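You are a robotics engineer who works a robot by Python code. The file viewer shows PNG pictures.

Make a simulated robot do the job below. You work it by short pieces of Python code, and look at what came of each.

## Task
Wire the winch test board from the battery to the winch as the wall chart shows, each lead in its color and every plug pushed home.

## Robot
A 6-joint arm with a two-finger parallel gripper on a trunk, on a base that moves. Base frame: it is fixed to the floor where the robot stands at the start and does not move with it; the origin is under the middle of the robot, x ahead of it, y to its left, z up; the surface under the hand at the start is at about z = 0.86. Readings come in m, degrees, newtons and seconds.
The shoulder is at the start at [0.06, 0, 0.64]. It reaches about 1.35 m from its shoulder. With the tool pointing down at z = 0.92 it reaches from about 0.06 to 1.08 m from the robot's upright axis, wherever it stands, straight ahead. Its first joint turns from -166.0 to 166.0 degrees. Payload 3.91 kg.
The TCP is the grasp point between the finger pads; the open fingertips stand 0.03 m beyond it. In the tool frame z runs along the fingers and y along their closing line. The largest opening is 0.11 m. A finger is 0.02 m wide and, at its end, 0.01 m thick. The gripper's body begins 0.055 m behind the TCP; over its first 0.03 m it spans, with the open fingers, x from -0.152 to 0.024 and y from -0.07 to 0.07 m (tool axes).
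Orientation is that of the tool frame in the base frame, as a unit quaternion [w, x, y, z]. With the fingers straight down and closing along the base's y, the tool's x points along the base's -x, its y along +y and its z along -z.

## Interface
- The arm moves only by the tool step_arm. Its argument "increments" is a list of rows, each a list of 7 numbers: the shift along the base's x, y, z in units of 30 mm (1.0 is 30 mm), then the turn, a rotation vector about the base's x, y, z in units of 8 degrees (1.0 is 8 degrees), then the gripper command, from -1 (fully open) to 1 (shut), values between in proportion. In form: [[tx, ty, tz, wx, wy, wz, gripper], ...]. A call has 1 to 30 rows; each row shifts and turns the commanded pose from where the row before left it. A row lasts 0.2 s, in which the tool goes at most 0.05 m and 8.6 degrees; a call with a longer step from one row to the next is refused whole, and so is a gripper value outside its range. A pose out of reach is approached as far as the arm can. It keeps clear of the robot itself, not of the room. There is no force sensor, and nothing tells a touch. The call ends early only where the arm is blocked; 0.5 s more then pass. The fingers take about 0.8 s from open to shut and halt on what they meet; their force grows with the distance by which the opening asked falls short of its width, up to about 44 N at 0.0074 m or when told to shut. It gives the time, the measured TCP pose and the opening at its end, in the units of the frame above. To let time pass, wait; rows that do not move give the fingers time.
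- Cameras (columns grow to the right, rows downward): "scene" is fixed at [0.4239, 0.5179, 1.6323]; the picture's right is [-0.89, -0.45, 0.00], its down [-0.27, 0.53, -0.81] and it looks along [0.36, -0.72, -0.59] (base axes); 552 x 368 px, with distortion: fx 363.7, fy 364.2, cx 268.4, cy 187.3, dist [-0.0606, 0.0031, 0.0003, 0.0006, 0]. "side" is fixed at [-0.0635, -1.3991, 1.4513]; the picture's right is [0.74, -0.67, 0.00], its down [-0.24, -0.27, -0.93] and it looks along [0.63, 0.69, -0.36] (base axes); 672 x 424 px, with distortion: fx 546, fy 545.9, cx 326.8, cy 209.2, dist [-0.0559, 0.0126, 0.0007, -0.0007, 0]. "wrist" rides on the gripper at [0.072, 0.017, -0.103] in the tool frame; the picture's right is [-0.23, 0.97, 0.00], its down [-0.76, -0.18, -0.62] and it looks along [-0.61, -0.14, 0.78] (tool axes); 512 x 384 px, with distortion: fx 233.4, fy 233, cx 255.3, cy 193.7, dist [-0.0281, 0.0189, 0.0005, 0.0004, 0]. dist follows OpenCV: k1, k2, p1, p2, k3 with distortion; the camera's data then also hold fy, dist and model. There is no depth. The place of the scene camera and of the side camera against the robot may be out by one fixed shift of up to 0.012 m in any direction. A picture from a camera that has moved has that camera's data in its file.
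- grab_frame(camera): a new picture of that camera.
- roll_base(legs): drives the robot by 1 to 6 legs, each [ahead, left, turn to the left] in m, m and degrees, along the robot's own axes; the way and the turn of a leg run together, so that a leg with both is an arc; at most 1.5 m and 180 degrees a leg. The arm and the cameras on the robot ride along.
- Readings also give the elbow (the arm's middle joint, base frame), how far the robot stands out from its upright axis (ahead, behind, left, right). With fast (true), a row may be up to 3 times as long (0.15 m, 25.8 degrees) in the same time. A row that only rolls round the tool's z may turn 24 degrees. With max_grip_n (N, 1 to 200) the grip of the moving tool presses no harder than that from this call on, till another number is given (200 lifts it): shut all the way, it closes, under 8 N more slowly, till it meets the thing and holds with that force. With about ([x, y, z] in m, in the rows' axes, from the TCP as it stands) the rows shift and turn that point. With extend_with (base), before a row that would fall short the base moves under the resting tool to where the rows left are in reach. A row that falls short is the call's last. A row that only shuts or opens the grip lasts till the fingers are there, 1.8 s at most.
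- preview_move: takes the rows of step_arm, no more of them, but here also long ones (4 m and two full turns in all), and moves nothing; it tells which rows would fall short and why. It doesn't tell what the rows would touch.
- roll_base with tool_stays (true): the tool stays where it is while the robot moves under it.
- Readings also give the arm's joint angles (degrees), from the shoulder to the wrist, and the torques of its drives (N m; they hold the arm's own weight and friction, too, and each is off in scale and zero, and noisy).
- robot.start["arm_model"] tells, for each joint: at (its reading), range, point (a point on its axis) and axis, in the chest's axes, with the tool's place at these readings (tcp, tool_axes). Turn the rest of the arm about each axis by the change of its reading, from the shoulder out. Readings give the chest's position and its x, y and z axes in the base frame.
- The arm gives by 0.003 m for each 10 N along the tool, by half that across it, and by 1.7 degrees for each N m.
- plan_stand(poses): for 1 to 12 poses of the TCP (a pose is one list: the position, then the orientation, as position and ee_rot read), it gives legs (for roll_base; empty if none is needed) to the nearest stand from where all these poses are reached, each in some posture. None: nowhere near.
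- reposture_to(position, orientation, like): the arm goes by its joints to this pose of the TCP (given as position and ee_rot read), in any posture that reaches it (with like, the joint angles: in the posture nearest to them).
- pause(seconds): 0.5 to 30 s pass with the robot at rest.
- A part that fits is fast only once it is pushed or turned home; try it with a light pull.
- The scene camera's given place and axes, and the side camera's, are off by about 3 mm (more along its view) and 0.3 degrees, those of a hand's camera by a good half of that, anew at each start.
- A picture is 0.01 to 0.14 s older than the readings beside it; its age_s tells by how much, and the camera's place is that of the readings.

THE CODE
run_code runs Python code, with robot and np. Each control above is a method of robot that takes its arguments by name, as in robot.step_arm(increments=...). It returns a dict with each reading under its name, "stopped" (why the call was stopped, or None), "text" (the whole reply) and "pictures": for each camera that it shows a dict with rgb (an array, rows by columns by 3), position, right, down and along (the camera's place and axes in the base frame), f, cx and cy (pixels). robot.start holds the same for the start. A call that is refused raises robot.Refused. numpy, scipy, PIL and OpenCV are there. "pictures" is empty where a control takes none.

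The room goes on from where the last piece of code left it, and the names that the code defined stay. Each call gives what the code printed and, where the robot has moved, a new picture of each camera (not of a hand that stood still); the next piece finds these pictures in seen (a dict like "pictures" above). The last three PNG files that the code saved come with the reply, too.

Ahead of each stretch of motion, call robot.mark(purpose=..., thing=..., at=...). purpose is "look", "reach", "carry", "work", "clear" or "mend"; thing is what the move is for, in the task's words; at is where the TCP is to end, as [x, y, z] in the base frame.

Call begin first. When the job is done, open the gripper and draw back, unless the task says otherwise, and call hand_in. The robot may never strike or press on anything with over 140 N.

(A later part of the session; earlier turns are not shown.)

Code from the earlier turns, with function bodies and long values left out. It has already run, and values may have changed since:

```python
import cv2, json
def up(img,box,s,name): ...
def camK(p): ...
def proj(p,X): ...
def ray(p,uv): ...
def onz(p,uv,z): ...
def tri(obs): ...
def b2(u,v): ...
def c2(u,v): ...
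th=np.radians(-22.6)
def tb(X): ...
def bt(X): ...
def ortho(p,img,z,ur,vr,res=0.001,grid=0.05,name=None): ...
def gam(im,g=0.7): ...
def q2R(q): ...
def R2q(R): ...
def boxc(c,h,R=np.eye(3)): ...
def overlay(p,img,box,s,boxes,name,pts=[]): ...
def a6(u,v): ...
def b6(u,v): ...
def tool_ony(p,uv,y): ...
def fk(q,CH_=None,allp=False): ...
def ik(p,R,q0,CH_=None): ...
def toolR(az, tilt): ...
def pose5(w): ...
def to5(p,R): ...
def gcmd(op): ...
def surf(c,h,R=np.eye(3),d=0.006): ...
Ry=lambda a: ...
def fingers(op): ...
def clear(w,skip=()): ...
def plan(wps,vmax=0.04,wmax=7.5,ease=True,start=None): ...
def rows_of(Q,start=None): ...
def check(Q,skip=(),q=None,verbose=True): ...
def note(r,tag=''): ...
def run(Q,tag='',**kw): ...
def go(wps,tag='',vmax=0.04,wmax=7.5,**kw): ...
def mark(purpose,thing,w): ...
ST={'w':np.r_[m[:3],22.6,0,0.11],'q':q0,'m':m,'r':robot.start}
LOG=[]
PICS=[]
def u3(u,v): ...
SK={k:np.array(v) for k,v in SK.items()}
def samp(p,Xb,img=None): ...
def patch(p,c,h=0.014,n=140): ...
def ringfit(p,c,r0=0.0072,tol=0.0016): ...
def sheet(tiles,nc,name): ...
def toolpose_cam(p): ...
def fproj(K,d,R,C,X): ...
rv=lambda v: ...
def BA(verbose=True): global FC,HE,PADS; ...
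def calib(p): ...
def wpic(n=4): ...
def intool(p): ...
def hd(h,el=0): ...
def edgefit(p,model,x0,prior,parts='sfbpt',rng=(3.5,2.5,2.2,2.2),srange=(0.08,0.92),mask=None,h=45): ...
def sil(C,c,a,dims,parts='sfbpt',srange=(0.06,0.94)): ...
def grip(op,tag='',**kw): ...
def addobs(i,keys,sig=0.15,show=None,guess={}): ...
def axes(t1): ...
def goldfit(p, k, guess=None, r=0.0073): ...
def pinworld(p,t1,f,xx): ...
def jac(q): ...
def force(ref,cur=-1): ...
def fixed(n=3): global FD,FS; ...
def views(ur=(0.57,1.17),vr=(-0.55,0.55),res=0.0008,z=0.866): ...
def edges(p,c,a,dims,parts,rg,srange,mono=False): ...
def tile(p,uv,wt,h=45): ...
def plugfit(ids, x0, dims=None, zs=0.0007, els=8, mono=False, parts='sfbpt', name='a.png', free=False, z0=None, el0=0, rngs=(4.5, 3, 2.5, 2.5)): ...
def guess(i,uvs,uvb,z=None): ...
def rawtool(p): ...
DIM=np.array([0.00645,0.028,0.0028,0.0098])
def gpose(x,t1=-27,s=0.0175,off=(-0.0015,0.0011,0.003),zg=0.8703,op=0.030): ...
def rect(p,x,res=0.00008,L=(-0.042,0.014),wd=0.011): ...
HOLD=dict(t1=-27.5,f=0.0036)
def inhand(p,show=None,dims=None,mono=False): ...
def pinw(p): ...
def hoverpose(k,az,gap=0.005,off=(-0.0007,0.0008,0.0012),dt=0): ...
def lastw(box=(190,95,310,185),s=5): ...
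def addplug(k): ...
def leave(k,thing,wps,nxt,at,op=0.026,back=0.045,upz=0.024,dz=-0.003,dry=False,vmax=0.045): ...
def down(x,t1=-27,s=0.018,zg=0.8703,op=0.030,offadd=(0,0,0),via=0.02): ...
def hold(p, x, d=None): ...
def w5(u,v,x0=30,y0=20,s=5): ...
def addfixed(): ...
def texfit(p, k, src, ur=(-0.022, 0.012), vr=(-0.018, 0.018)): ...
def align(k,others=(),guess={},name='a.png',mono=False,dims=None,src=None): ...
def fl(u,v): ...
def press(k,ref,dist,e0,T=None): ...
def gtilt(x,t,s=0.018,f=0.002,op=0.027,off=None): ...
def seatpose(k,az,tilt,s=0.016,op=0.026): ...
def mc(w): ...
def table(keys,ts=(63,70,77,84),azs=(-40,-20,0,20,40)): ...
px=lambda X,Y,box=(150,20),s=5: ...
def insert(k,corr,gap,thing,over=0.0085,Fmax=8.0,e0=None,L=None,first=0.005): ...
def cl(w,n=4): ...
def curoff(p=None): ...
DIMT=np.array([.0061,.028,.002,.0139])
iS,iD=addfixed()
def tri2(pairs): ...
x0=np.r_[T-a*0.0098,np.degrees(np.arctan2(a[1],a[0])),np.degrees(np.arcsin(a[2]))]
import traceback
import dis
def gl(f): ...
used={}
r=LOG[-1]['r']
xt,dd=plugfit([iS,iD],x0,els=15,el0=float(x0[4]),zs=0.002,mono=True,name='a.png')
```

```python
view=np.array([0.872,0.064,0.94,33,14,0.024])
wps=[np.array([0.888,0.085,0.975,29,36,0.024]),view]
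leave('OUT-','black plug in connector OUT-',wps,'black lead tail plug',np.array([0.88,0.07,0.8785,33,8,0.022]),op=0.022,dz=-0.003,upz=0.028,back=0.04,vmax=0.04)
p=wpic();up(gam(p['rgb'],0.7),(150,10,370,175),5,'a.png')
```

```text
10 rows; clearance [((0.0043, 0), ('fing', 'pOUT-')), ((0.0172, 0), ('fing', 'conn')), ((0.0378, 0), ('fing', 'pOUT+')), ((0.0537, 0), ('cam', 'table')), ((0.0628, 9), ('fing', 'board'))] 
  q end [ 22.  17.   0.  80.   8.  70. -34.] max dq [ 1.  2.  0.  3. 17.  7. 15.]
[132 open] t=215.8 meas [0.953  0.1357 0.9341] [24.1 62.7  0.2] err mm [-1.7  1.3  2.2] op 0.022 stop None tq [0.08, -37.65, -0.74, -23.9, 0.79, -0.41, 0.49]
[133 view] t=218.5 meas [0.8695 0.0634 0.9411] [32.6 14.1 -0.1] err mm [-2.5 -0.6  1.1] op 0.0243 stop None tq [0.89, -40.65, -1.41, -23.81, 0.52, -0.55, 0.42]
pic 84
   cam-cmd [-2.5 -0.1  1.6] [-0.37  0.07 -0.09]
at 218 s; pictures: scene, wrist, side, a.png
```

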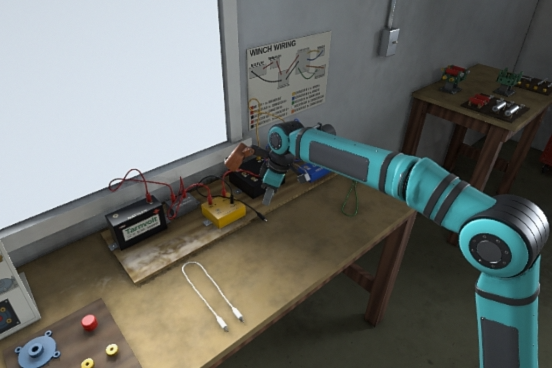

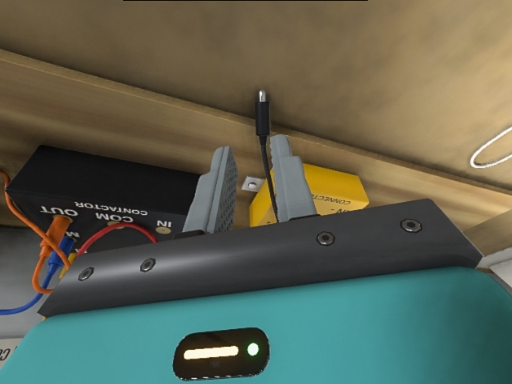

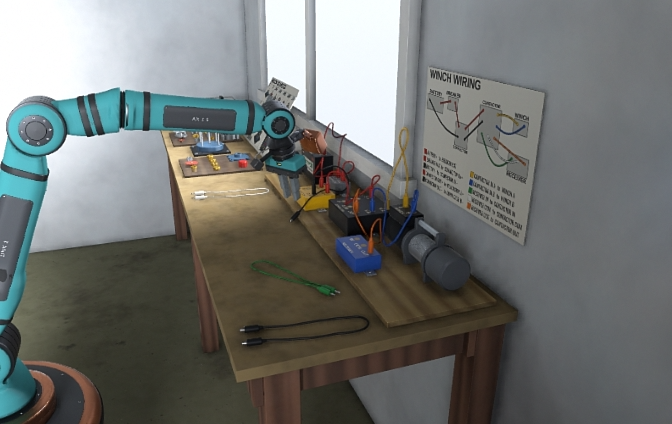

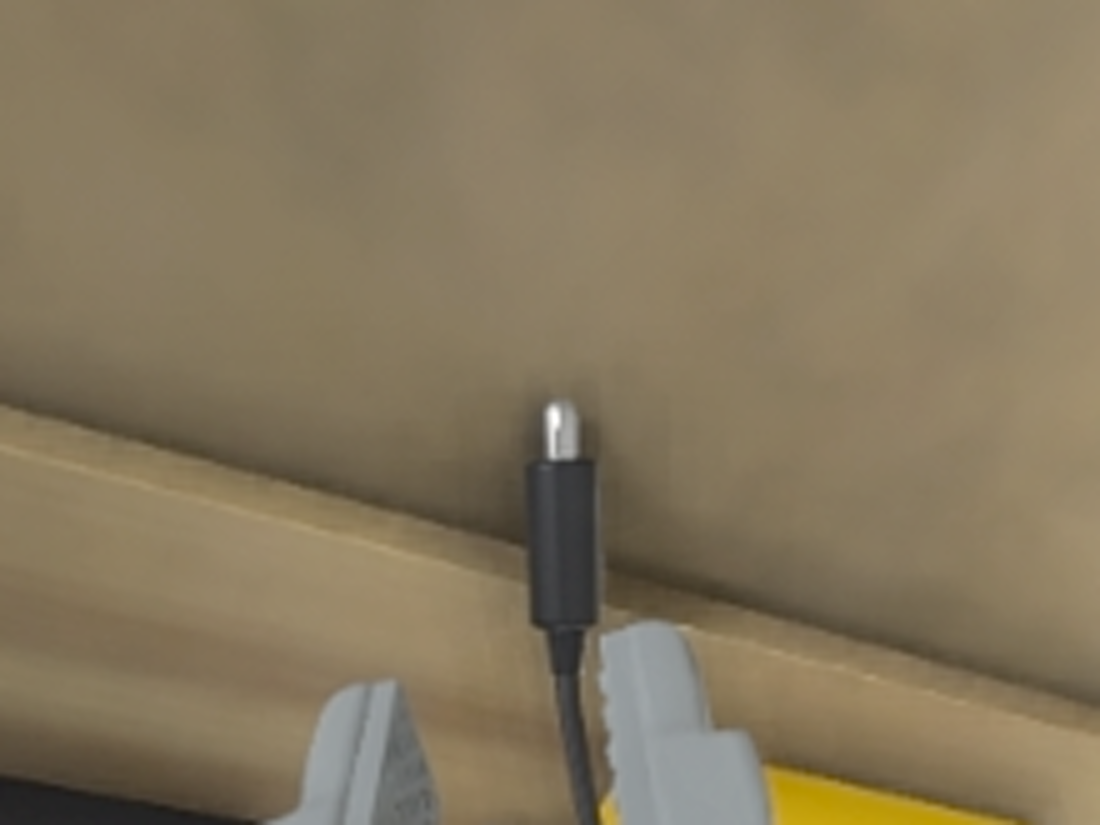

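```python
i=84;fixed();iS,iD=addfixed()
pq=lambda X,Y:px(X,Y,(150,10),5)
sh=tb(onz(PICS[i],pq(561,462),0.8665));re=tb(onz(PICS[i],pq(567,625),0.879));aa=sh-re
x0=np.r_[sh,np.degrees(np.arctan2(aa[1],aa[0])),-26];print(x0,np.linalg.norm(aa))
xt,dd=plugfit([i,iS,iD],x0,els=15,el0=-26,zs=0.001,mono=True,name='a.png');print(xt,dd)
for X,Y in((100,468),(500,577),(750,642),(1000,705)): print('edge',tb(onz(PICS[i],pq(X,Y),0.872)))
```

```text
[   0.872     0.0767    0.8665 -158.4887  -26.    ] 0.02773379045078374
plug [0.8725 0.0767 0.8654] head -160.2 el -32.6 sd [0.4 0.4 0.5 0.4 1.2] dims [ 6.01 28.06  2.84  9.39] d [-0.2 -0.1 -0.1 -0.   0.1 -0.1  0.2 -0.   0.1] res 0.13
[   0.8725    0.0767    0.8654 -160.1618  -32.5636] [[-0.0002 -0.0001 -0.0001]
 [-0.      0.0001 -0.0001]
 [ 0.0002 -0.      0.0001]]
edge [0.893  0.0039 0.872 ]
edge [0.8936 0.0729 0.872 ]
edge [0.8932 0.1237 0.872 ]
edge [0.8921 0.1821 0.872 ]
at 218 s; pictures: a.png
```

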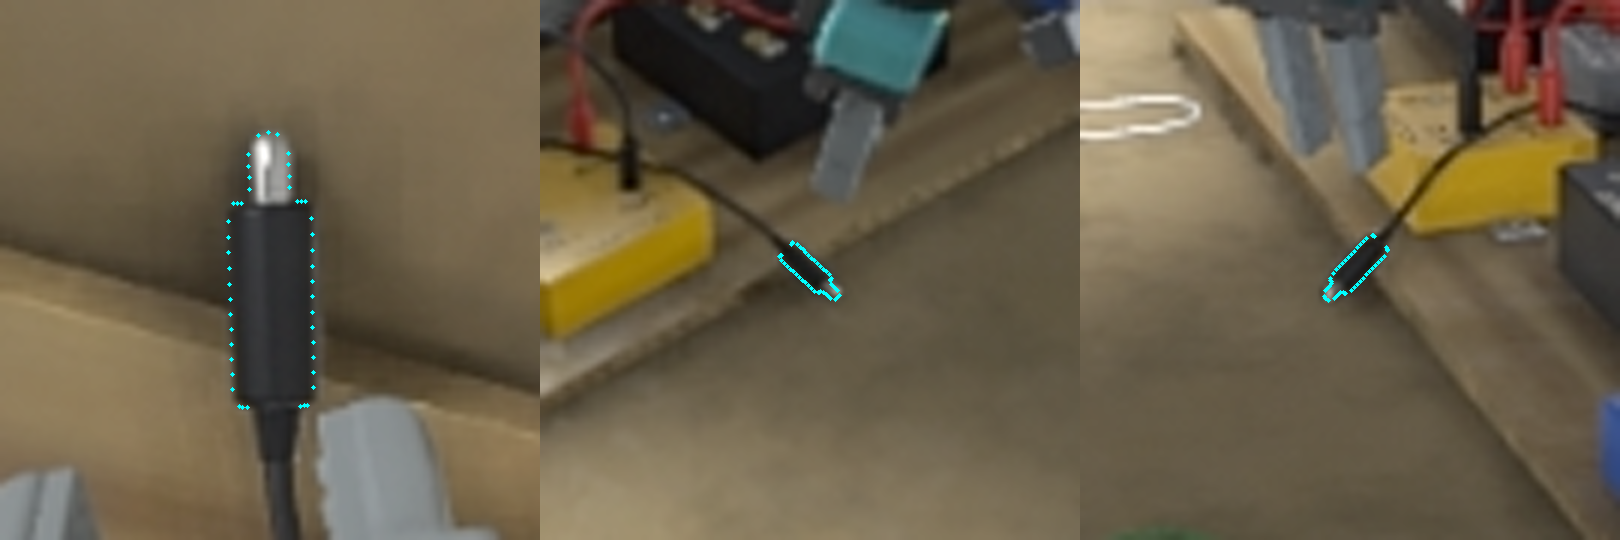

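```python
w=gtilt(xt,10,0.0185,0.0047,0.022,off=np.array([-0.0012,0.0008,0.0012]));print(w,cl(w+[-0.0012,0.0008,0.0012,0,0,0],5))
Q=plan([w+[-0.002,0,0.022,1.5,1,0],w],vmax=0.022,wmax=6);check(Q);run(Q,'at');print(force(len(LOG)-2));p=wpic();j=len(PICS)-1
fixed();iS2,iD2=addfixed()
x,dd=plugfit([j,iS2,iD2],xt,els=15,el0=-32,zs=0.001,mono=True,name='a.png');print(x,dd);hold(p,x,dd[0])
```

```text
[ 0.886   0.0804  0.8782 19.8382 10.      0.022 ] [(3, 'fing', 'board'), (13, 'fing', 'table'), (31, 'brk', 'pOUT+'), (32, 'brk', 'pOUT-'), (39, 'fing', 'conn')]
5 rows; clearance [((0.0013, 4), ('fing', 'board')), ((0.0115, 4), ('fing', 'table')), ((0.0293, 4), ('brk', 'pOUT+')), ((0.0315, 4), ('brk', 'pOUT-')), ((0.0383, 3), ('fing', 'conn'))] 
  q end [ 19.  20.   0.  82.   3.  68. -18.] max dq [1. 1. 0. 1. 2. 1. 6.]
[134 at] t=219.8 meas [0.8847 0.0824 0.8774] [19.6 10.2 -0.1] err mm [-1.3  2.  -0.8] op 0.0218 stop None tq [1.68, -44.35, -1.31, -22.73, 0.45, -0.34, 0.47]
[ 4.   1.1 -2.4]
pic 87
   cam-cmd [-1.1  1.1  1.1] [-0.18  0.3  -0.14]
plug [0.8699 0.0747 0.8653] head -159.1 el -40.8 sd [0.9 1.  0.8 0.6 2.3] dims [ 5.98 26.15  2.81  9.29] d [ 0.4  1.4  5.3 -6.2 -0.4 -0.3  0.2 -0.2 -0.6] res 0.18
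[   0.8699    0.0747    0.8653 -159.063   -40.8243] [[ 0.0004  0.0014  0.0053]
 [-0.0062 -0.0004 -0.0003]
 [ 0.0002 -0.0002 -0.0006]]
hold t1 -30.5 f -3.5 s 17.5 y -0.1 yaw -0.9
at 220 s; pictures: scene, wrist, side, a.png
```

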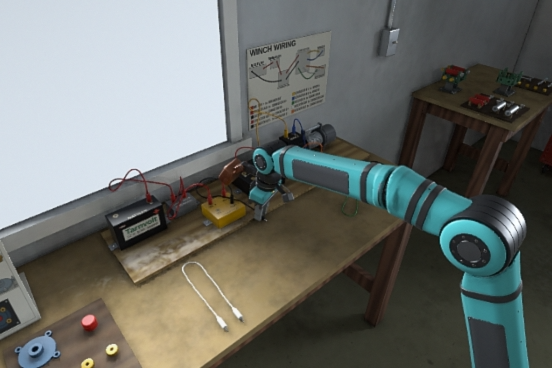

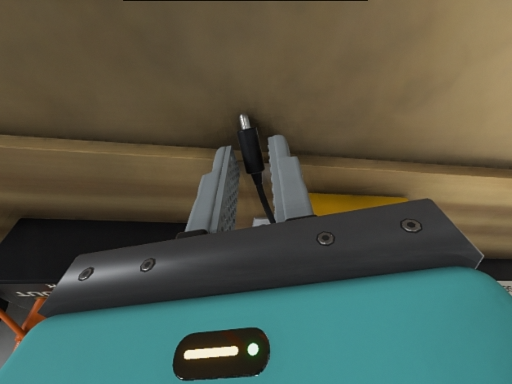

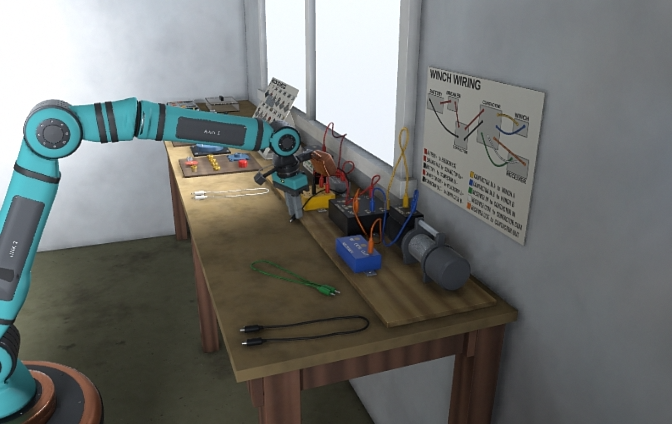

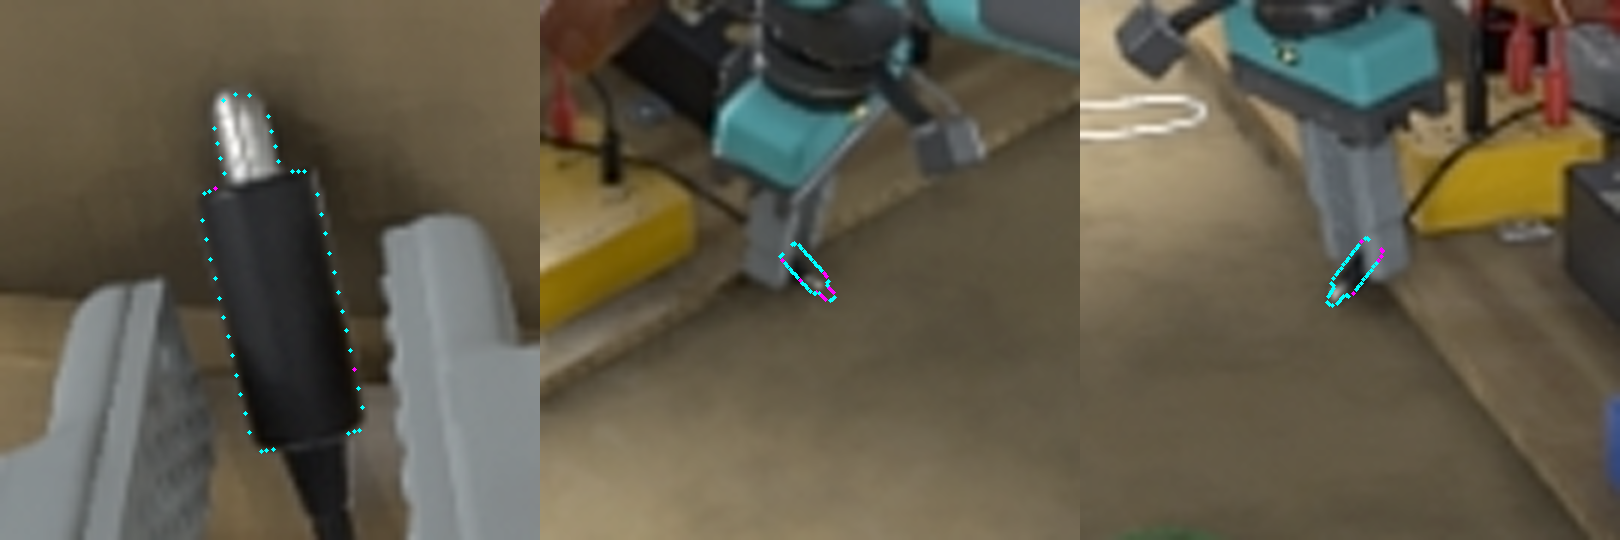

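```python
x,dd=plugfit([84,j,iS,iD],xt,els=15,el0=-32,zs=0.001,mono=True,name='a.png');print(x,dd);hold(p,x,dd[1]*[1,1,0]);hold(p,x,dd[1])
tl=[]
for a_,b_,box in((iS,iS2,(245,195,285,235)),(iD,iD2,(280,190,320,230))):
    for k in(a_,b_): tl.append(cv2.resize(gam(PICS[k]['rgb'],.7)[box[1]:box[3],box[0]:box[2]],None,fx=10,fy=10,interpolation=cv2.INTER_CUBIC))
sheet(tl,4,'b.png')
```

```text
plug [0.8728 0.0767 0.8653] head -160.3 el -33.3 sd [0.4 0.4 0.5 0.3 1. ] dims [ 6.13 27.88  2.89  9.31] d [-0.2  0.2 -0.2  0.1 -0.5  0.1 -0.   0.2 -0.2  0.1  0.   0.1] res 0.16
[   0.8728    0.0767    0.8653 -160.3114  -33.3061] [[-0.0002  0.0002 -0.0002]
 [ 0.0001 -0.0005  0.0001]
 [-0.      0.0002 -0.0002]
 [ 0.0001  0.      0.0001]]
hold t1 -23.0 f 4.5 s 18.6 y -0.9 yaw 0.0
hold t1 -23.0 f 4.4 s 18.6 y -0.9 yaw 0.0
at 220 s; pictures: b.png
```

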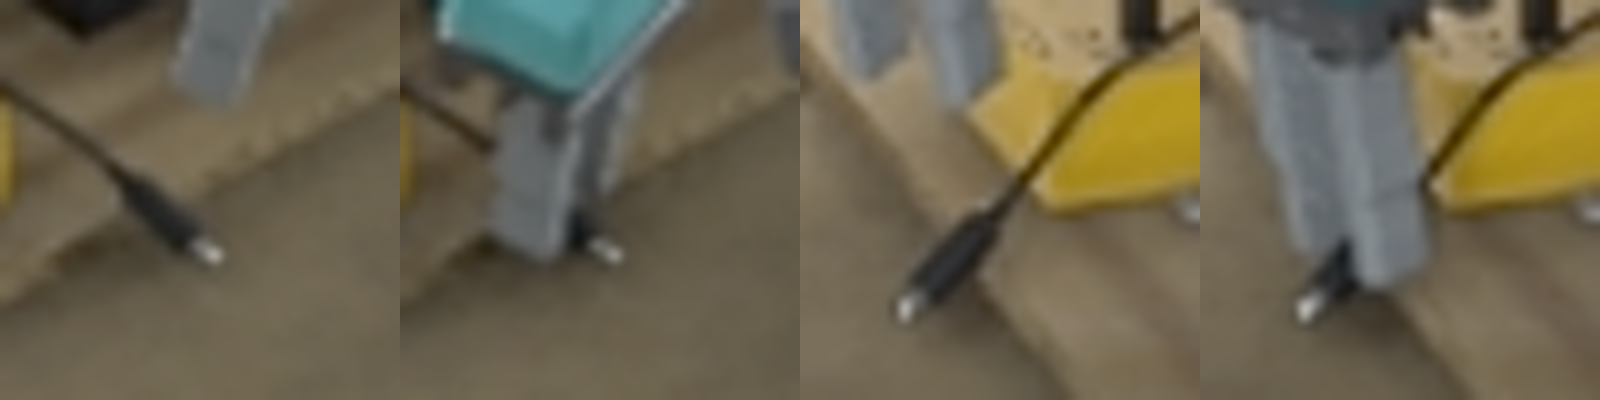

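```python
HOLD['f']=0.004;HOLD['y']=0.
def redness(p):
    im=p['rgb'].astype(float);r=(im[...,0]-np.maximum(im[...,1],im[...,2])*1.9-8)>0
    r&=(im[...,1]<im[...,2]*1.5+6)
    return cv2.dilate(r.astype(np.uint8),np.ones((2,2),np.uint8))
def carve(ids,maskf,ur,vr,zr,step=0.002,need=None):
    g=np.stack(np.meshgrid(np.arange(*ur,step),np.arange(*vr,step),np.arange(*zr,step),indexing='ij'),-1).reshape(-1,3);cnt=np.zeros(len(g))
    for k in ids:
        p=PICS[k] if isinstance(k,int) else k
        m=maskf(p);uv=fproj(*camK(p),bt(g));x_=np.round(uv[:,0]).astype(int);y_=np.round(uv[:,1]).astype(int)
        ok=(x_>=0)&(x_<m.shape[1])&(y_>=0)&(y_<m.shape[0]);cnt[ok]+=m[y_[ok],x_[ok]]
    return g[cnt>=(need or len(ids))]
pts=carve([70,71,80,81],redness,(0.95,1.13),(-0.09,0.16),(0.925,1.06))
print(len(pts))
for v0 in np.arange(-0.06,0.15,0.01):
    s_=pts[np.abs(pts[:,1]-v0)<0.002]
    if len(s_):
        from scipy.cluster.hierarchy import fclusterdata
        lab=fclusterdata(s_,0.005,'distance') if len(s_)>1 else np.array([1])
        print('v %.2f'%v0,[s_[lab==l].mean(0)[[0,2]].round(3).tolist() for l in np.unique(lab)])
```

```text
1766
v -0.03 [[1.085, 0.997]]
v -0.02 [[1.09, 0.997]]
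v -0.01 [[0.997, 0.93], [1.097, 0.999]]
v 0.00 [[1.003, 0.932], [1.098, 0.997]]
v 0.01 [[1.011, 0.938], [1.097, 0.994]]
v 0.02 [[1.017, 0.947], [1.09, 0.948]]
v 0.03 [[1.021, 0.953], [1.033, 0.945]]
v 0.04 [[1.025, 0.958]]
v 0.05 [[1.026, 0.964]]
v 0.06 [[1.028, 0.969]]
v 0.07 [[1.029, 0.973]]
v 0.08 [[1.029, 0.976]]
v 0.09 [[1.027, 0.978]]
at 220 s; pictures: none, as the robot has not moved
```

```python
addplug('cOUT');addplug('rOUT');addplug('IN+')
table(['B-'],ts=(67,),azs=(-25,-18,-12,-6,0,8,15))
for az in(-18,-12): print(az,cl(seatpose('B-',az,67,s=0.0186),5))
```

```text
B-
  t 67 -25:   0 cam/conn | -18:  17 body/pOUT- | -12:  24 body/pOUT- | -6:  28 body/cont | 0:  29 body/cont | 8:  20 body/pcOUT | 15:   9 body/pcOUT
-18 [(8, 'fing', 'cont'), (18, 'cam', 'conn'), (19, 'body', 'pOUT-'), (20, 'body', 'pOUT+'), (28, 'fing', 'pB+')]
-12 [(8, 'fing', 'cont'), (25, 'body', 'pOUT-'), (30, 'fing', 'pB+'), (30, 'body', 'pOUT+'), (30, 'body', 'cont')]
at 220 s; pictures: none, as the robot has not moved
```

```python
grip(0,'close')
w=ST['w'].copy();mid=np.array([0.955,0.028,1.0,-8,48,0])
Q=plan([w+[-0.003,-0.002,0.035,0,3,0],np.array([0.905,0.05,0.985,8,28,0]),mid],vmax=0.035);check(Q)
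mark('carry','black lead plug to contactor B-',seatpose('B-',-12,67));run(Q,'midB-');p=wpic();i=len(PICS)-1
inhand(p,mono=True)
overlay(p,gam(p['rgb']),(120,10,380,205),4.5,[],'a.png',[bt(SK[k]) for k in('B-','cIN','cCOM')])
```

```text
[135 close] t=220.4 meas [0.8845 0.0818 0.8779] [19.7 10.2  0. ] err mm [-1.5  1.4 -0.3] op 0.0115 stop None tq [0.36, -43.1, -1.19, -22.61, 0.24, -0.34, 0.5]
9 rows; clearance [((0.0162, 0), ('fing', 'board')), ((0.0262, 0), ('fing', 'table')), ((0.0397, 0), ('fing', 'conn')), ((0.0466, 0), ('brk', 'pOUT+')), ((0.0656, 8), ('fing', 'cont'))] 
  q end [ 20.  14.   0.  87. -14.  33.  19.] max dq [1. 2. 0. 2. 6. 7. 8.]
[136 midB-] t=222.6 meas [0.9546 0.0283 0.9993] [-8.1 47.7 -0.1] err mm [-0.4  0.3 -0.7] op 0.0115 stop None tq [0.9, -40.26, -1.23, -23.86, 0.62, -1.1, 0.22]
pic 90
   cam-cmd [-1.4  0.4  0.1] [-0.07 -0.32 -0.16]
in hand s 18.3 y -0.1
at 223 s; pictures: scene, wrist, side, a.png
```

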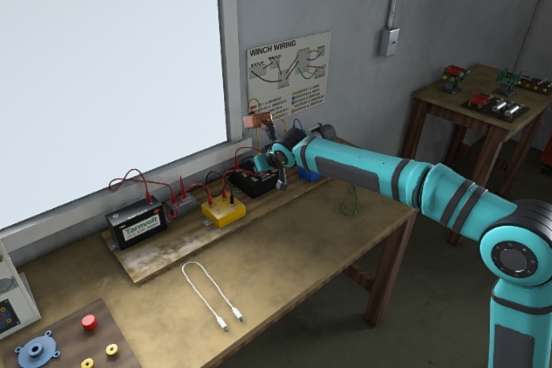

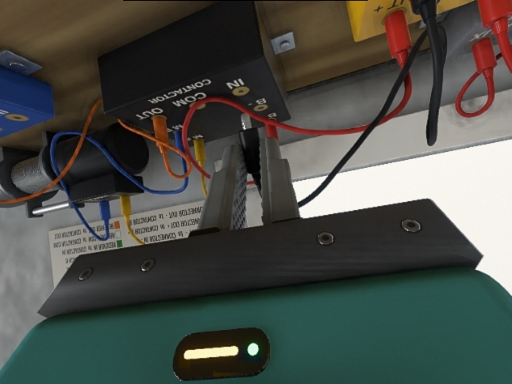

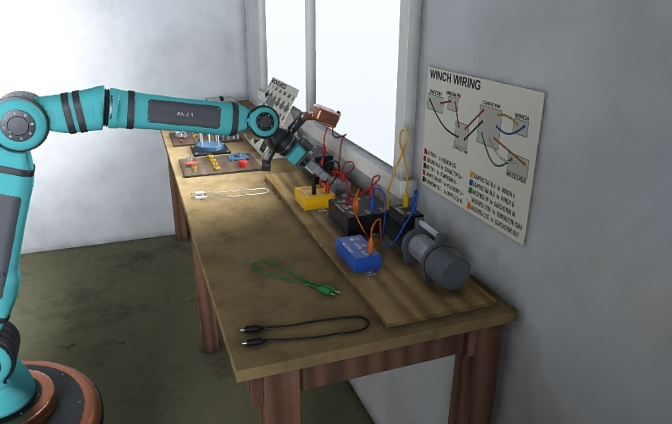

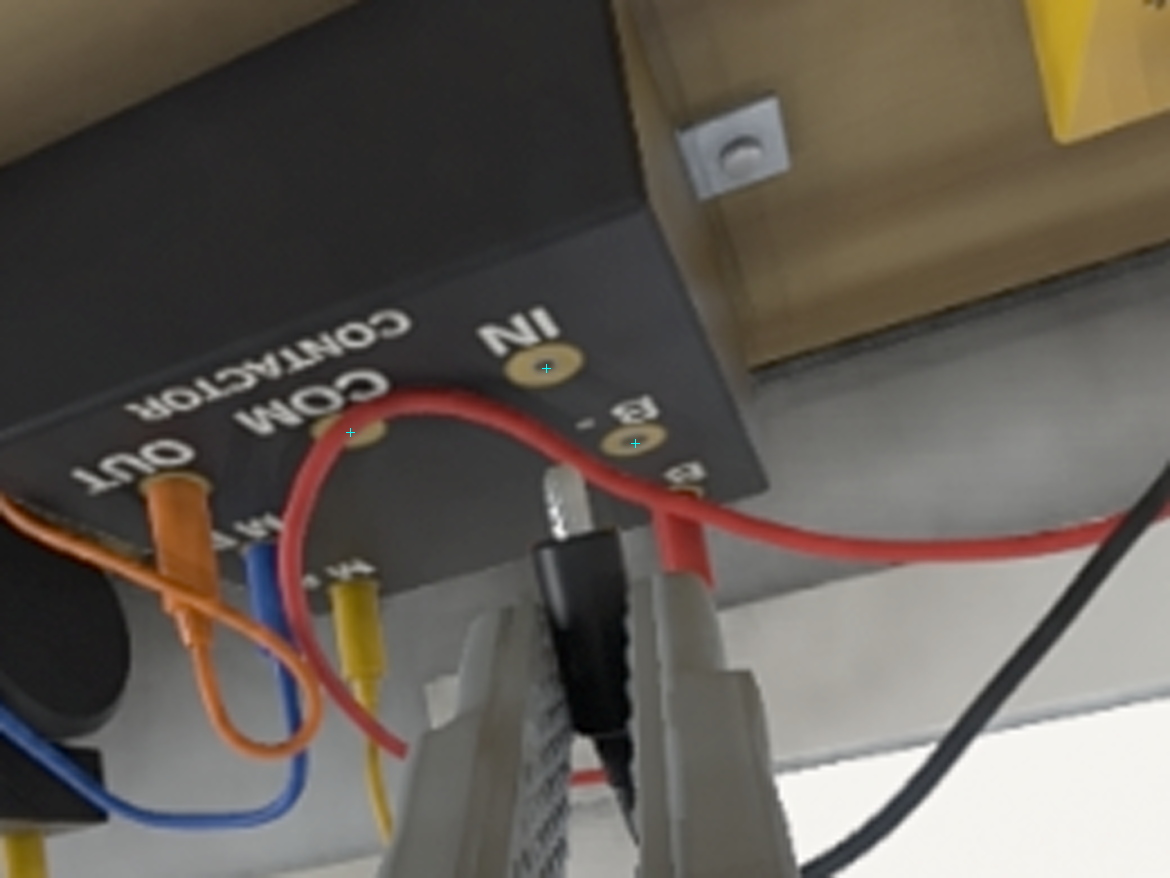

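```python
addobs(i,['B-','cIN']);BA(False)
pts=carve([70,71,80,81,90],redness,(0.99,1.06),(0.0,0.045),(0.925,1.0),0.001)
for v0 in(0.005,0.012,0.02,0.028,0.035):
    s_=pts[np.abs(pts[:,1]-v0)<0.0011];print(v0,s_.mean(0).round(4) if len(s_) else None,len(s_))
hov=hoverpose('B-',-12,gap=0.0052,off=(-0.001,0.0006,0.0005));print(hov)
w0=hov+[-0.052,0.002,0,0,0,0]
Q=np.vstack([plan([w0+[-0.012,0.001,0.012,1,-5,0],w0],vmax=0.02,wmax=7,ease=False)[:],[w0+(hov-w0)*f for f in(0.25,0.5,0.72,0.9,1.0)]]);print(Q.round(4));check(Q)
```

```text
90 B- d mm [-1.8 -0.1  0. ] r 7.38 e 0.09
90 cIN d mm [-1.3 -0.   0. ] r 7.37 e 0.09
0.005 [1.008  0.005  0.9351] 130
0.012 [1.0125 0.012  0.941 ] 146
0.02 [1.0175 0.02   0.9474] 125
0.028 [1.0208 0.028  0.9523] 98
0.035 [1.0257 0.035  0.9548] 160
[  1.0454   0.0205   0.9602 -12.      66.9924   0.    ]
[[  0.9665   0.0256   0.9876  -9.4531  54.6399   0.    ]
 [  0.9797   0.0237   0.9739 -10.8388  61.2097   0.    ]
 [  0.9934   0.0225   0.9602 -12.      66.9924   0.    ]
 [  1.0064   0.022    0.9602 -12.      66.9924   0.    ]
 [  1.0194   0.0215   0.9602 -12.      66.9924   0.    ]
 [  1.0308   0.0211   0.9602 -12.      66.9924   0.    ]
 [  1.0402   0.0207   0.9602 -12.      66.9924   0.    ]
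 [  1.0454   0.0205   0.9602 -12.      66.9924   0.    ]]
8 rows; clearance [((0.022, 2), ('fing', 'cont')), ((0.0289, 7), ('fing', 'pB+')), ((0.0318, 4), ('body', 'pOUT-')), ((0.0357, 7), ('body', 'pOUT+')), ((0.0536, 4), ('cam', 'conn'))] 
  q end [ 20.  21.   0.  88. -70.  15.  75.] max dq [ 0.  1.  0.  3. 32.  7. 32.]
at 223 s; pictures: none, as the robot has not moved
```

```python
w=ST['w'].copy()
A_=[w+(w0-w)*np.array([f,f,g,h,h,0]) for f,g,h in((0.12,0.1,0.2),(0.3,0.28,0.42),(0.48,0.48,0.6),(0.66,0.68,0.75),(0.83,0.87,0.88),(1,1,1))]
Q=np.vstack([A_,[w0+(hov-w0)*f for f in(0.22,0.45,0.68,0.88,1.0)]]);check(Q)
run(Q,'hovB-');wpic();d=align('B-',['cIN'],mono=True)
```

```text
11 rows; clearance [((0.022, 5), ('fing', 'cont')), ((0.0289, 10), ('fing', 'pB+')), ((0.0318, 7), ('body', 'pOUT-')), ((0.0357, 10), ('body', 'pOUT+')), ((0.0557, 7), ('cam', 'conn'))] 
  q end [ 20.  21.   0.  88. -70.  15.  75.] max dq [ 0.  1.  0.  2. 14.  5. 14.]
[137 hovB-] t=225.6 meas [1.0455 0.0227 0.9598] [-12.   66.9  -0. ] err mm [ 0.1  2.1 -0.4] op 0.0115 stop None tq [0.42, -45.26, -1.65, -24.04, 0.25, -0.59, 0.41]
pic 91
   cam-cmd [-0.2  2.   0. ] [-0.04 -0.08 -0.01]
in hand s 18.6 y -0.3
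B- [240.3 104.5] [ 1.2 -0.8]
cIN [194.8 104.4] [ 2.3 -1. ]
socket [1.0484 0.0202 0.9273] tip-socket mm [-0.   0.5  4.7] fwd -0.1 left 0.5 axis [-0.001 -0.    -1.   ]
at 226 s; pictures: scene, wrist, side, a.png
```

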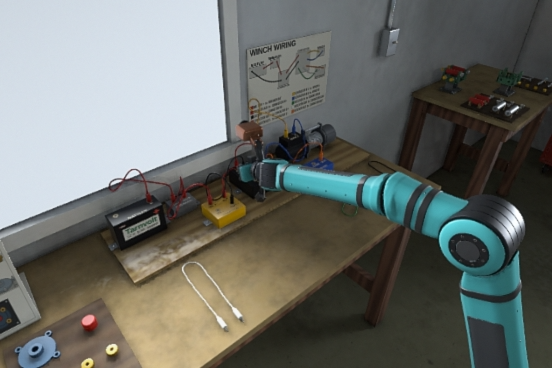

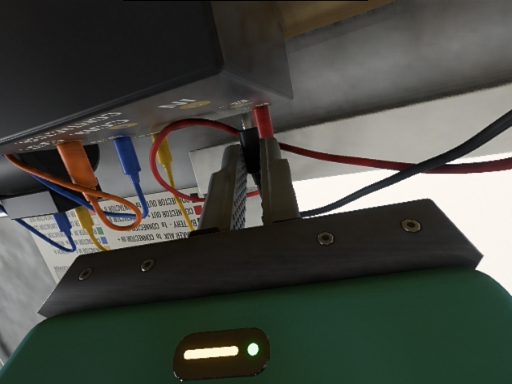

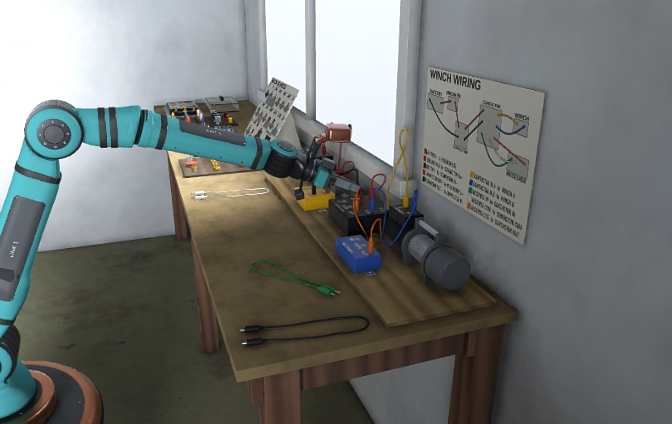

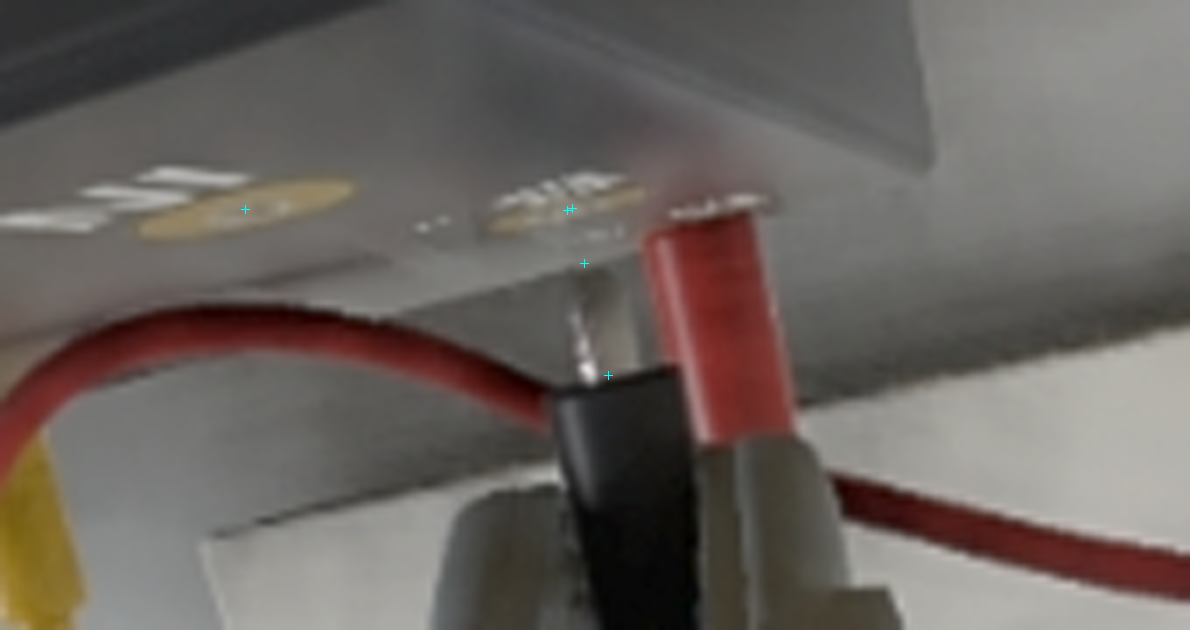

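```python
ok=insert('B-',(0.0005,-0.0003),0.006,'black plug into contactor B-',e0=0.0012);print(ok)
```

```text
[138 enter B-] t=226.5 meas [1.0463 0.0222 0.9522] [-12.1  67.3  -0.3] err mm [0.4 2.  3. ] op 0.0115 stop None tq [-0.47, -40.51, -1.41, -20.7, 0.49, -0.58, 0.51]
   F [-0.4 -0.9  4.7] dz 1.8 pin in by pose 3.5
[139 press B-] t=227.5 meas [1.044  0.0218 0.9452] [-12.2  67.9  -0.2] err mm [-1.9  1.5  9.3] op 0.0115 stop None tq [-2.66, -27.44, -1.38, -10.85, 1.38, -0.61, 0.34]
   F [ 0.5 -2.9 18.1]
   shoulder gap by pose -0.7 mm
[140 pull B-] t=228.2 meas [1.0448 0.0217 0.9457] [-12.1  66.6  -0.2] err mm [-1.1  1.5 -1.8] op 0.0115 stop None tq [-1.43, -48.56, -1.03, -26.06, -0.29, -1.09, 0.69]
   F [ 0.7 -1.9 -3.1] rose 0.5 mm
True
at 228 s; pictures: scene, wrist, side, a.png
```

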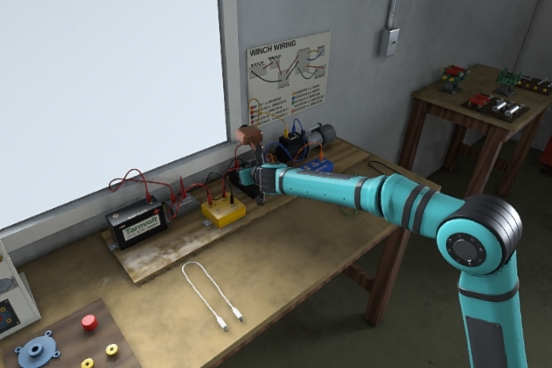

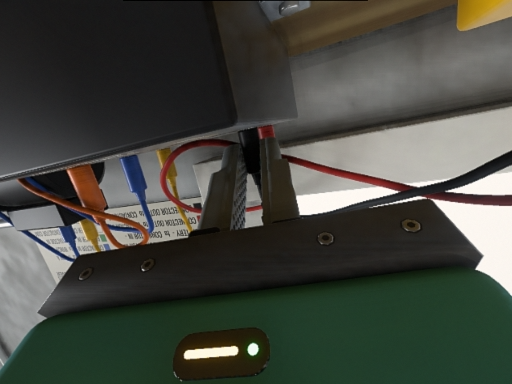

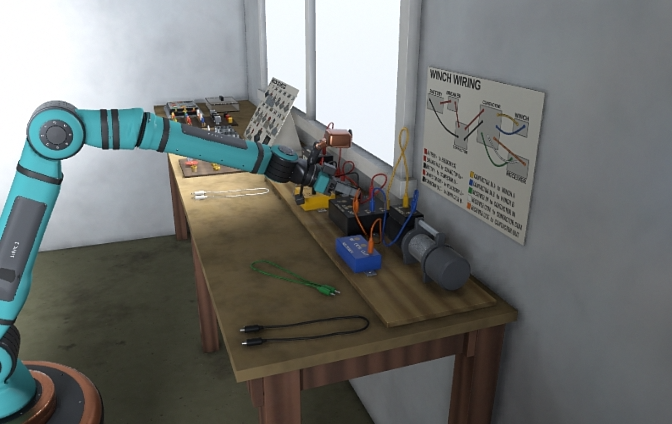

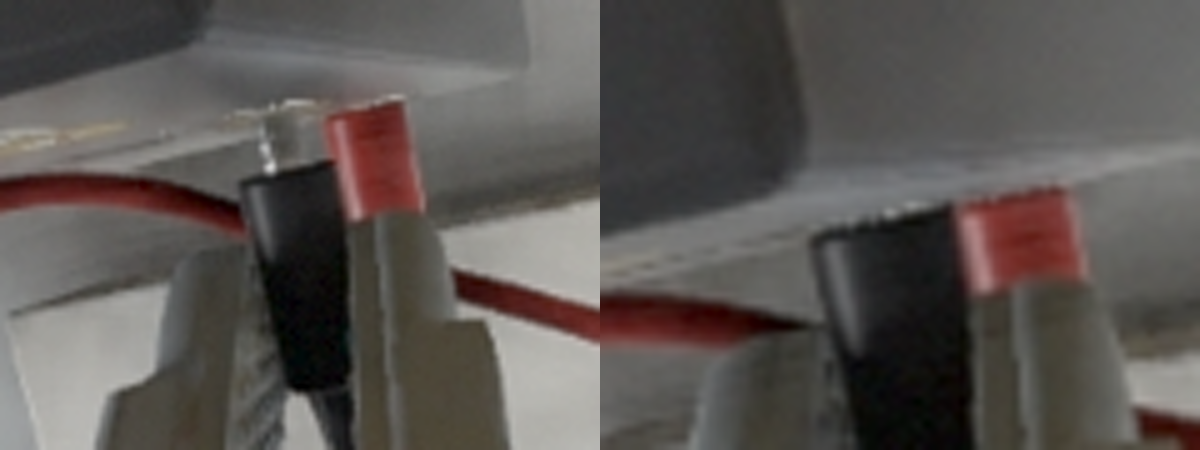

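```python
DIM[:]=DIMT
view=np.array([0.662,0.352,0.935,-2,-8,0.026])
wps=[np.array([0.915,0.06,1.015,-10,50,0.026]),np.array([0.72,0.29,0.99,-4,8,0.026]),view]
leave('B-','black plug in contactor B-',wps,'white lead plug',np.array([0.655,0.352,0.8703,-2,-27,0.026]),op=0.023,dz=-0.0025,upz=0.028,vmax=0.045)
p=wpic();up(gam(p['rgb'],1.0),(150,20,370,185),5,'a.png')
```

```text
14 rows; clearance [((0.0063, 0), ('fing', 'pB-')), ((0.0181, 0), ('fing', 'cont')), ((0.0284, 0), ('body', 'pOUT-')), ((0.0416, 0), ('body', 'pOUT+')), ((0.0687, 13), ('fing', 'table'))] 
  q end [-5. 12.  0. 87.  4. 87. 29.] max dq [ 3.  3.  0.  2. 21.  9. 21.]
[141 open] t=229.2 meas [1.0447 0.0223 0.9456] [-12.1  66.9   0.2] err mm [-1.2  2.1  0.6] op 0.0235 stop None tq [0.54, -44.75, -1.3, -23.8, 0.04, -0.21, 0.48]
[142 view] t=233.1 meas [0.6606 0.3531 0.9367] [-2.1 -8.2 -0. ] err mm [-1.4  1.1  1.7] op 0.0255 stop None tq [1.12, -35.95, -1.01, -23.37, 0.4, -0.05, 0.38]
pic 92
   cam-cmd [-1.2  0.9  1.9] [-0.08 -0.18 -0.02]
at 233 s; pictures: scene, wrist, side, a.png
```

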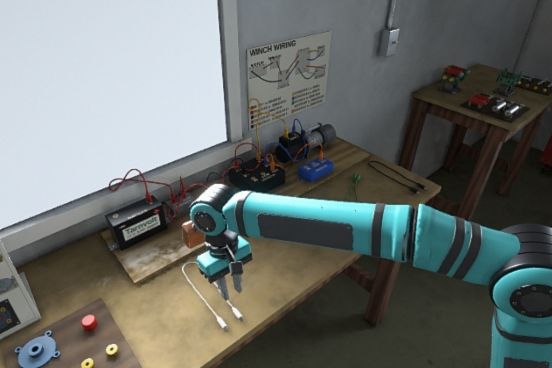

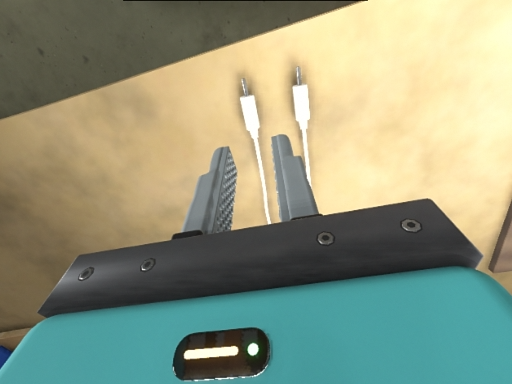

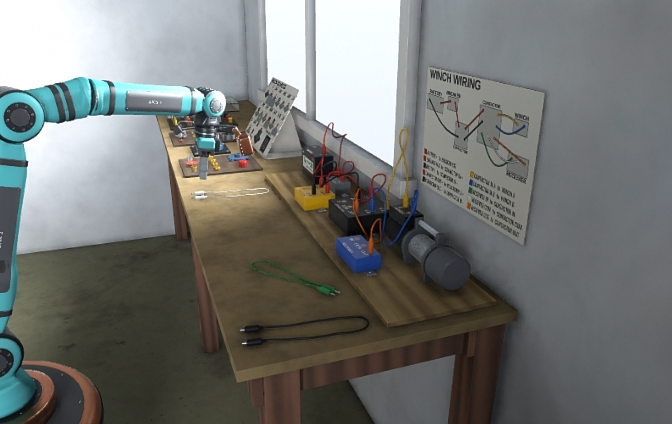

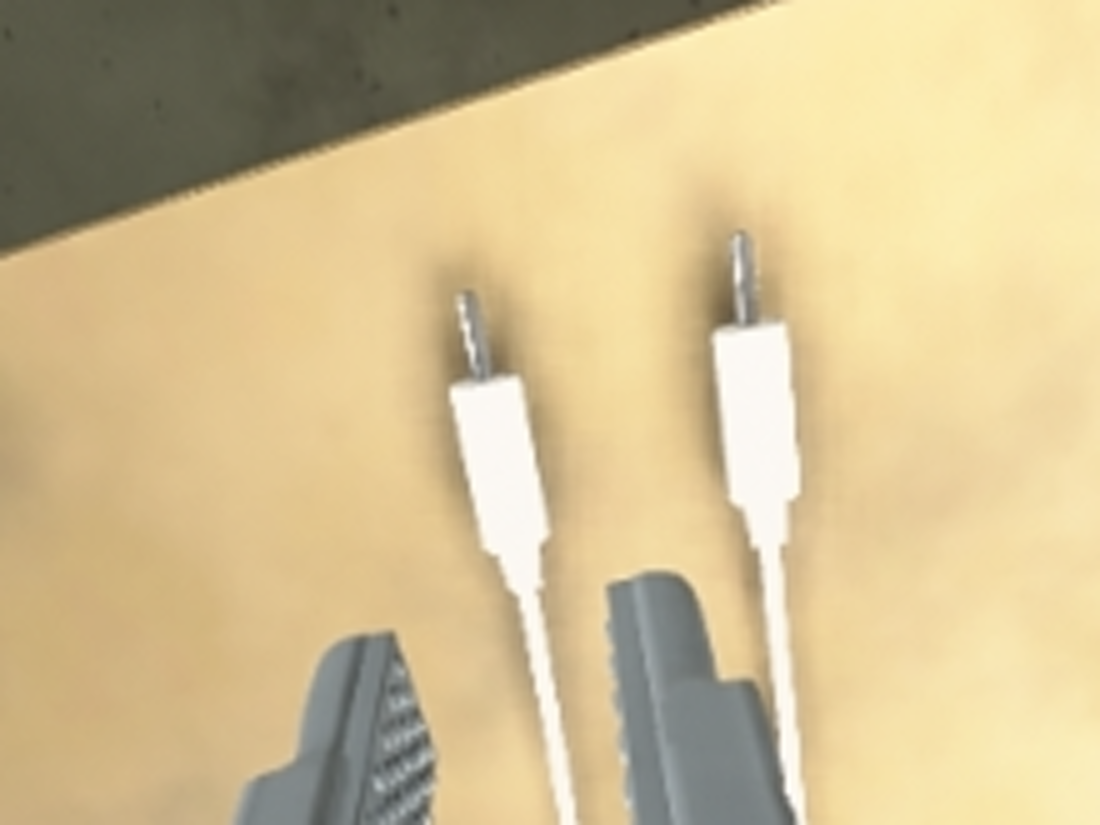

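```python
i=92
x1,dd=plugfit([i],guess(i,px(485,380),px(516,545)),els=0.3,mono=True,name='b.png');print(x1)
assert abs(x1[3]-178)<8 or abs(x1[3]+182)<8
p=down(x1,t1=-27,s=0.017,op=0.026,zg=0.8706);j=len(PICS)-1
x,dd=plugfit([i,j],x1,els=0.3,mono=True);hold(p,x,dd[1]*[1,1,0])
```

```text
plug [0.6331 0.352  0.8657] head 175.9 el -0.0 sd [0.5 0.5 0.8 0.3 0.3] dims [ 6.02 27.47  1.98 14.17] d [ 0.  -0.  -0.2] res 0.1
[  0.6331   0.352    0.8657 175.9356  -0.0075]
grasp cmd [  0.6513   0.3499   0.8687  -4.0644 -27.       0.026 ]
5 rows; clearance [((-0.0003, 4), ('fing', 'table')), ((0.0198, 4), ('brk', 'table')), ((0.0666, 4), ('brk', 'board')), ((0.0691, 4), ('body', 'table'))] 
  q end [-2. 19.  0. 88. 13. 97. 28.] max dq [1. 2. 0. 0. 3. 3. 1.]
[143 at] t=234.5 meas [0.6513 0.3504 0.8687] [ -4.1 -27.1  -0.1] err mm [-0.   0.5  0.1] op 0.0255 stop None tq [1.03, -41.14, -0.88, -21.83, 0.46, 0.32, 0.52]
pic 93
   cam-cmd [-0.3  0.3  0.9] [-0.04 -0.05 -0.11]
plug [0.6329 0.3521 0.8657] head 176.3 el -0.0 sd [0.4 0.4 0.7 0.2 0.3] dims [ 5.95 27.67  1.95 14.07] d [ 0.1 -0.2 -0.1 -0.1  0.2 -0. ] res 0.1
hold t1 -27.1 f 3.8 s 18.3 y 0.8 yaw -0.4
at 235 s; pictures: scene, wrist, side, b.png, a.png
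```

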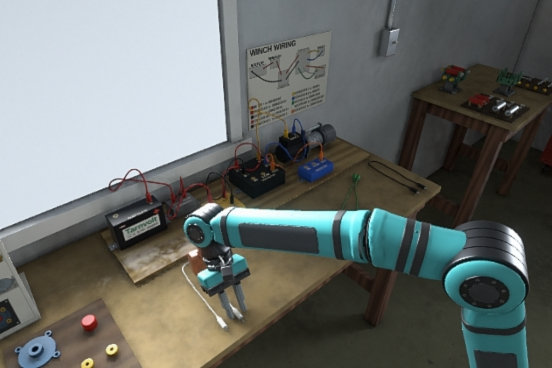

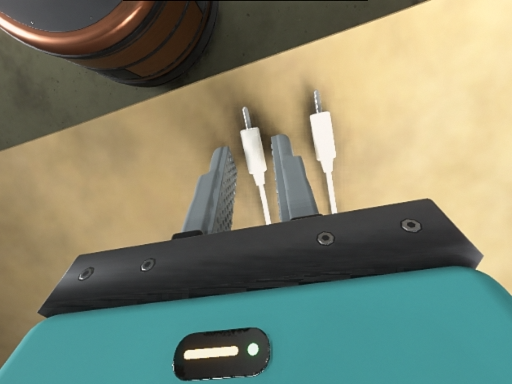

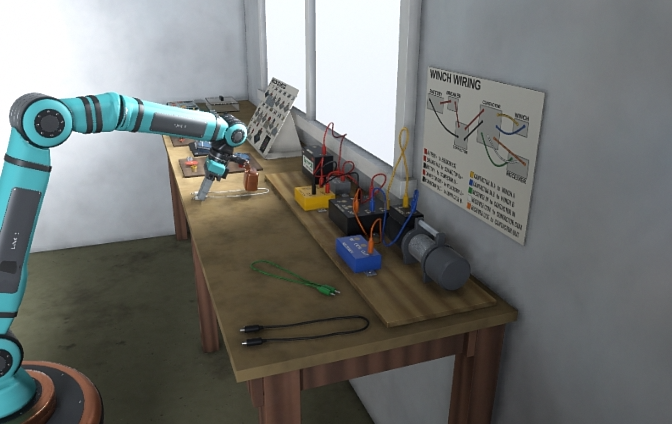

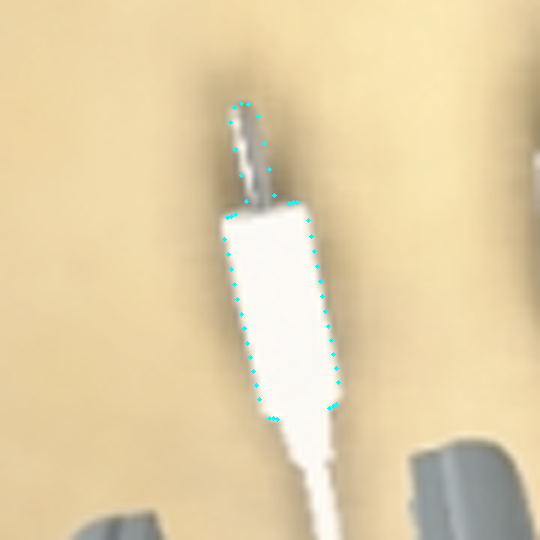

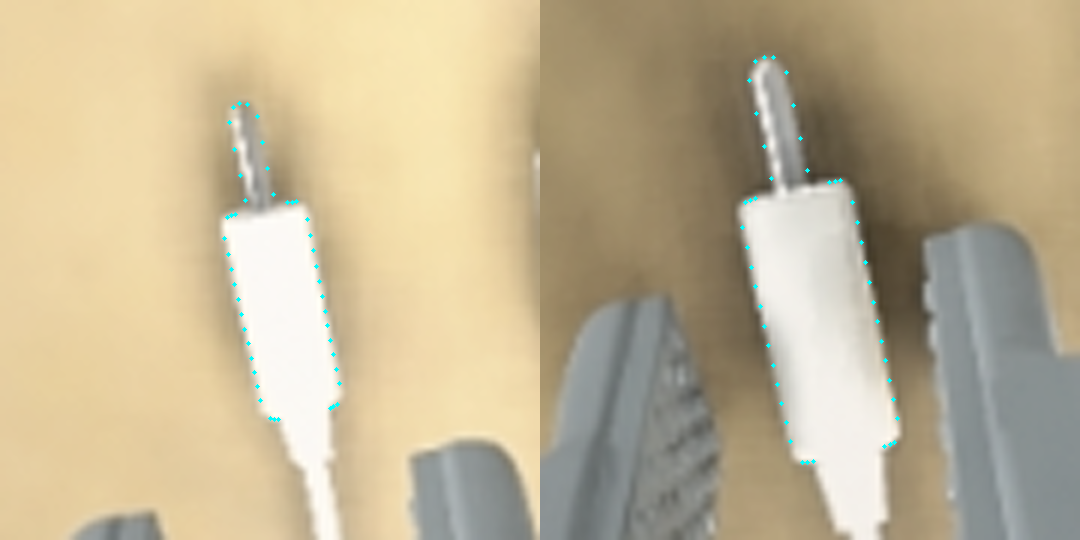

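```python
grip(0,'close')
w=ST['w'].copy();mid=np.array([0.938,-0.047,1.008,14,44,0])
Q=plan([w+[0.002,-0.004,0.035,0,3,0],np.array([0.685,0.24,0.97,0,-10,0]),np.array([0.75,0.02,0.995,6,12,0]),np.array([0.83,-0.07,1.005,12,30,0]),mid],vmax=0.044);check(Q)
mark('carry','white lead plug to contactor COM',seatpose('cCOM',14,63));run(Q,'midcCOM');p=wpic();i=len(PICS)-1
inhand(p,mono=True)
overlay(p,gam(p['rgb']),(120,10,380,205),4.5,[],'a.png',[bt(SK[k]) for k in('cIN','cCOM')])
```

```text
[144 close] t=235.1 meas [0.651  0.3501 0.8675] [ -4.1 -27.1  -0.1] err mm [-0.3  0.2 -1.1] op 0.0102 stop None tq [1.08, -41.79, -0.94, -21.92, 0.45, 0.35, 0.46]
16 rows; clearance [((0.0195, 0), ('fing', 'table')), ((0.0433, 0), ('brk', 'table')), ((0.0656, 15), ('fing', 'pcOUT')), ((0.0793, 15), ('fing', 'cont')), ((0.0846, 0), ('brk', 'board'))] 
  q end [ 31.  14.   0.  84.  23.  42. -34.] max dq [4. 2. 0. 2. 5. 7. 7.]
[145 midcCOM] t=239.5 meas [ 0.938  -0.0449  1.0083] [14.1 43.8 -0. ] err mm [-0.   2.1  0.3] op 0.0103 stop None tq [0.27, -38.99, -1.37, -23.82, 0.69, -1.0, 0.49]
pic 94
   cam-cmd [-0.2  1.5  0.1] [ 0.1  -0.09 -0.07]
in hand s 17.5 y -0.0
at 239 s; pictures: scene, wrist, side, a.png
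```

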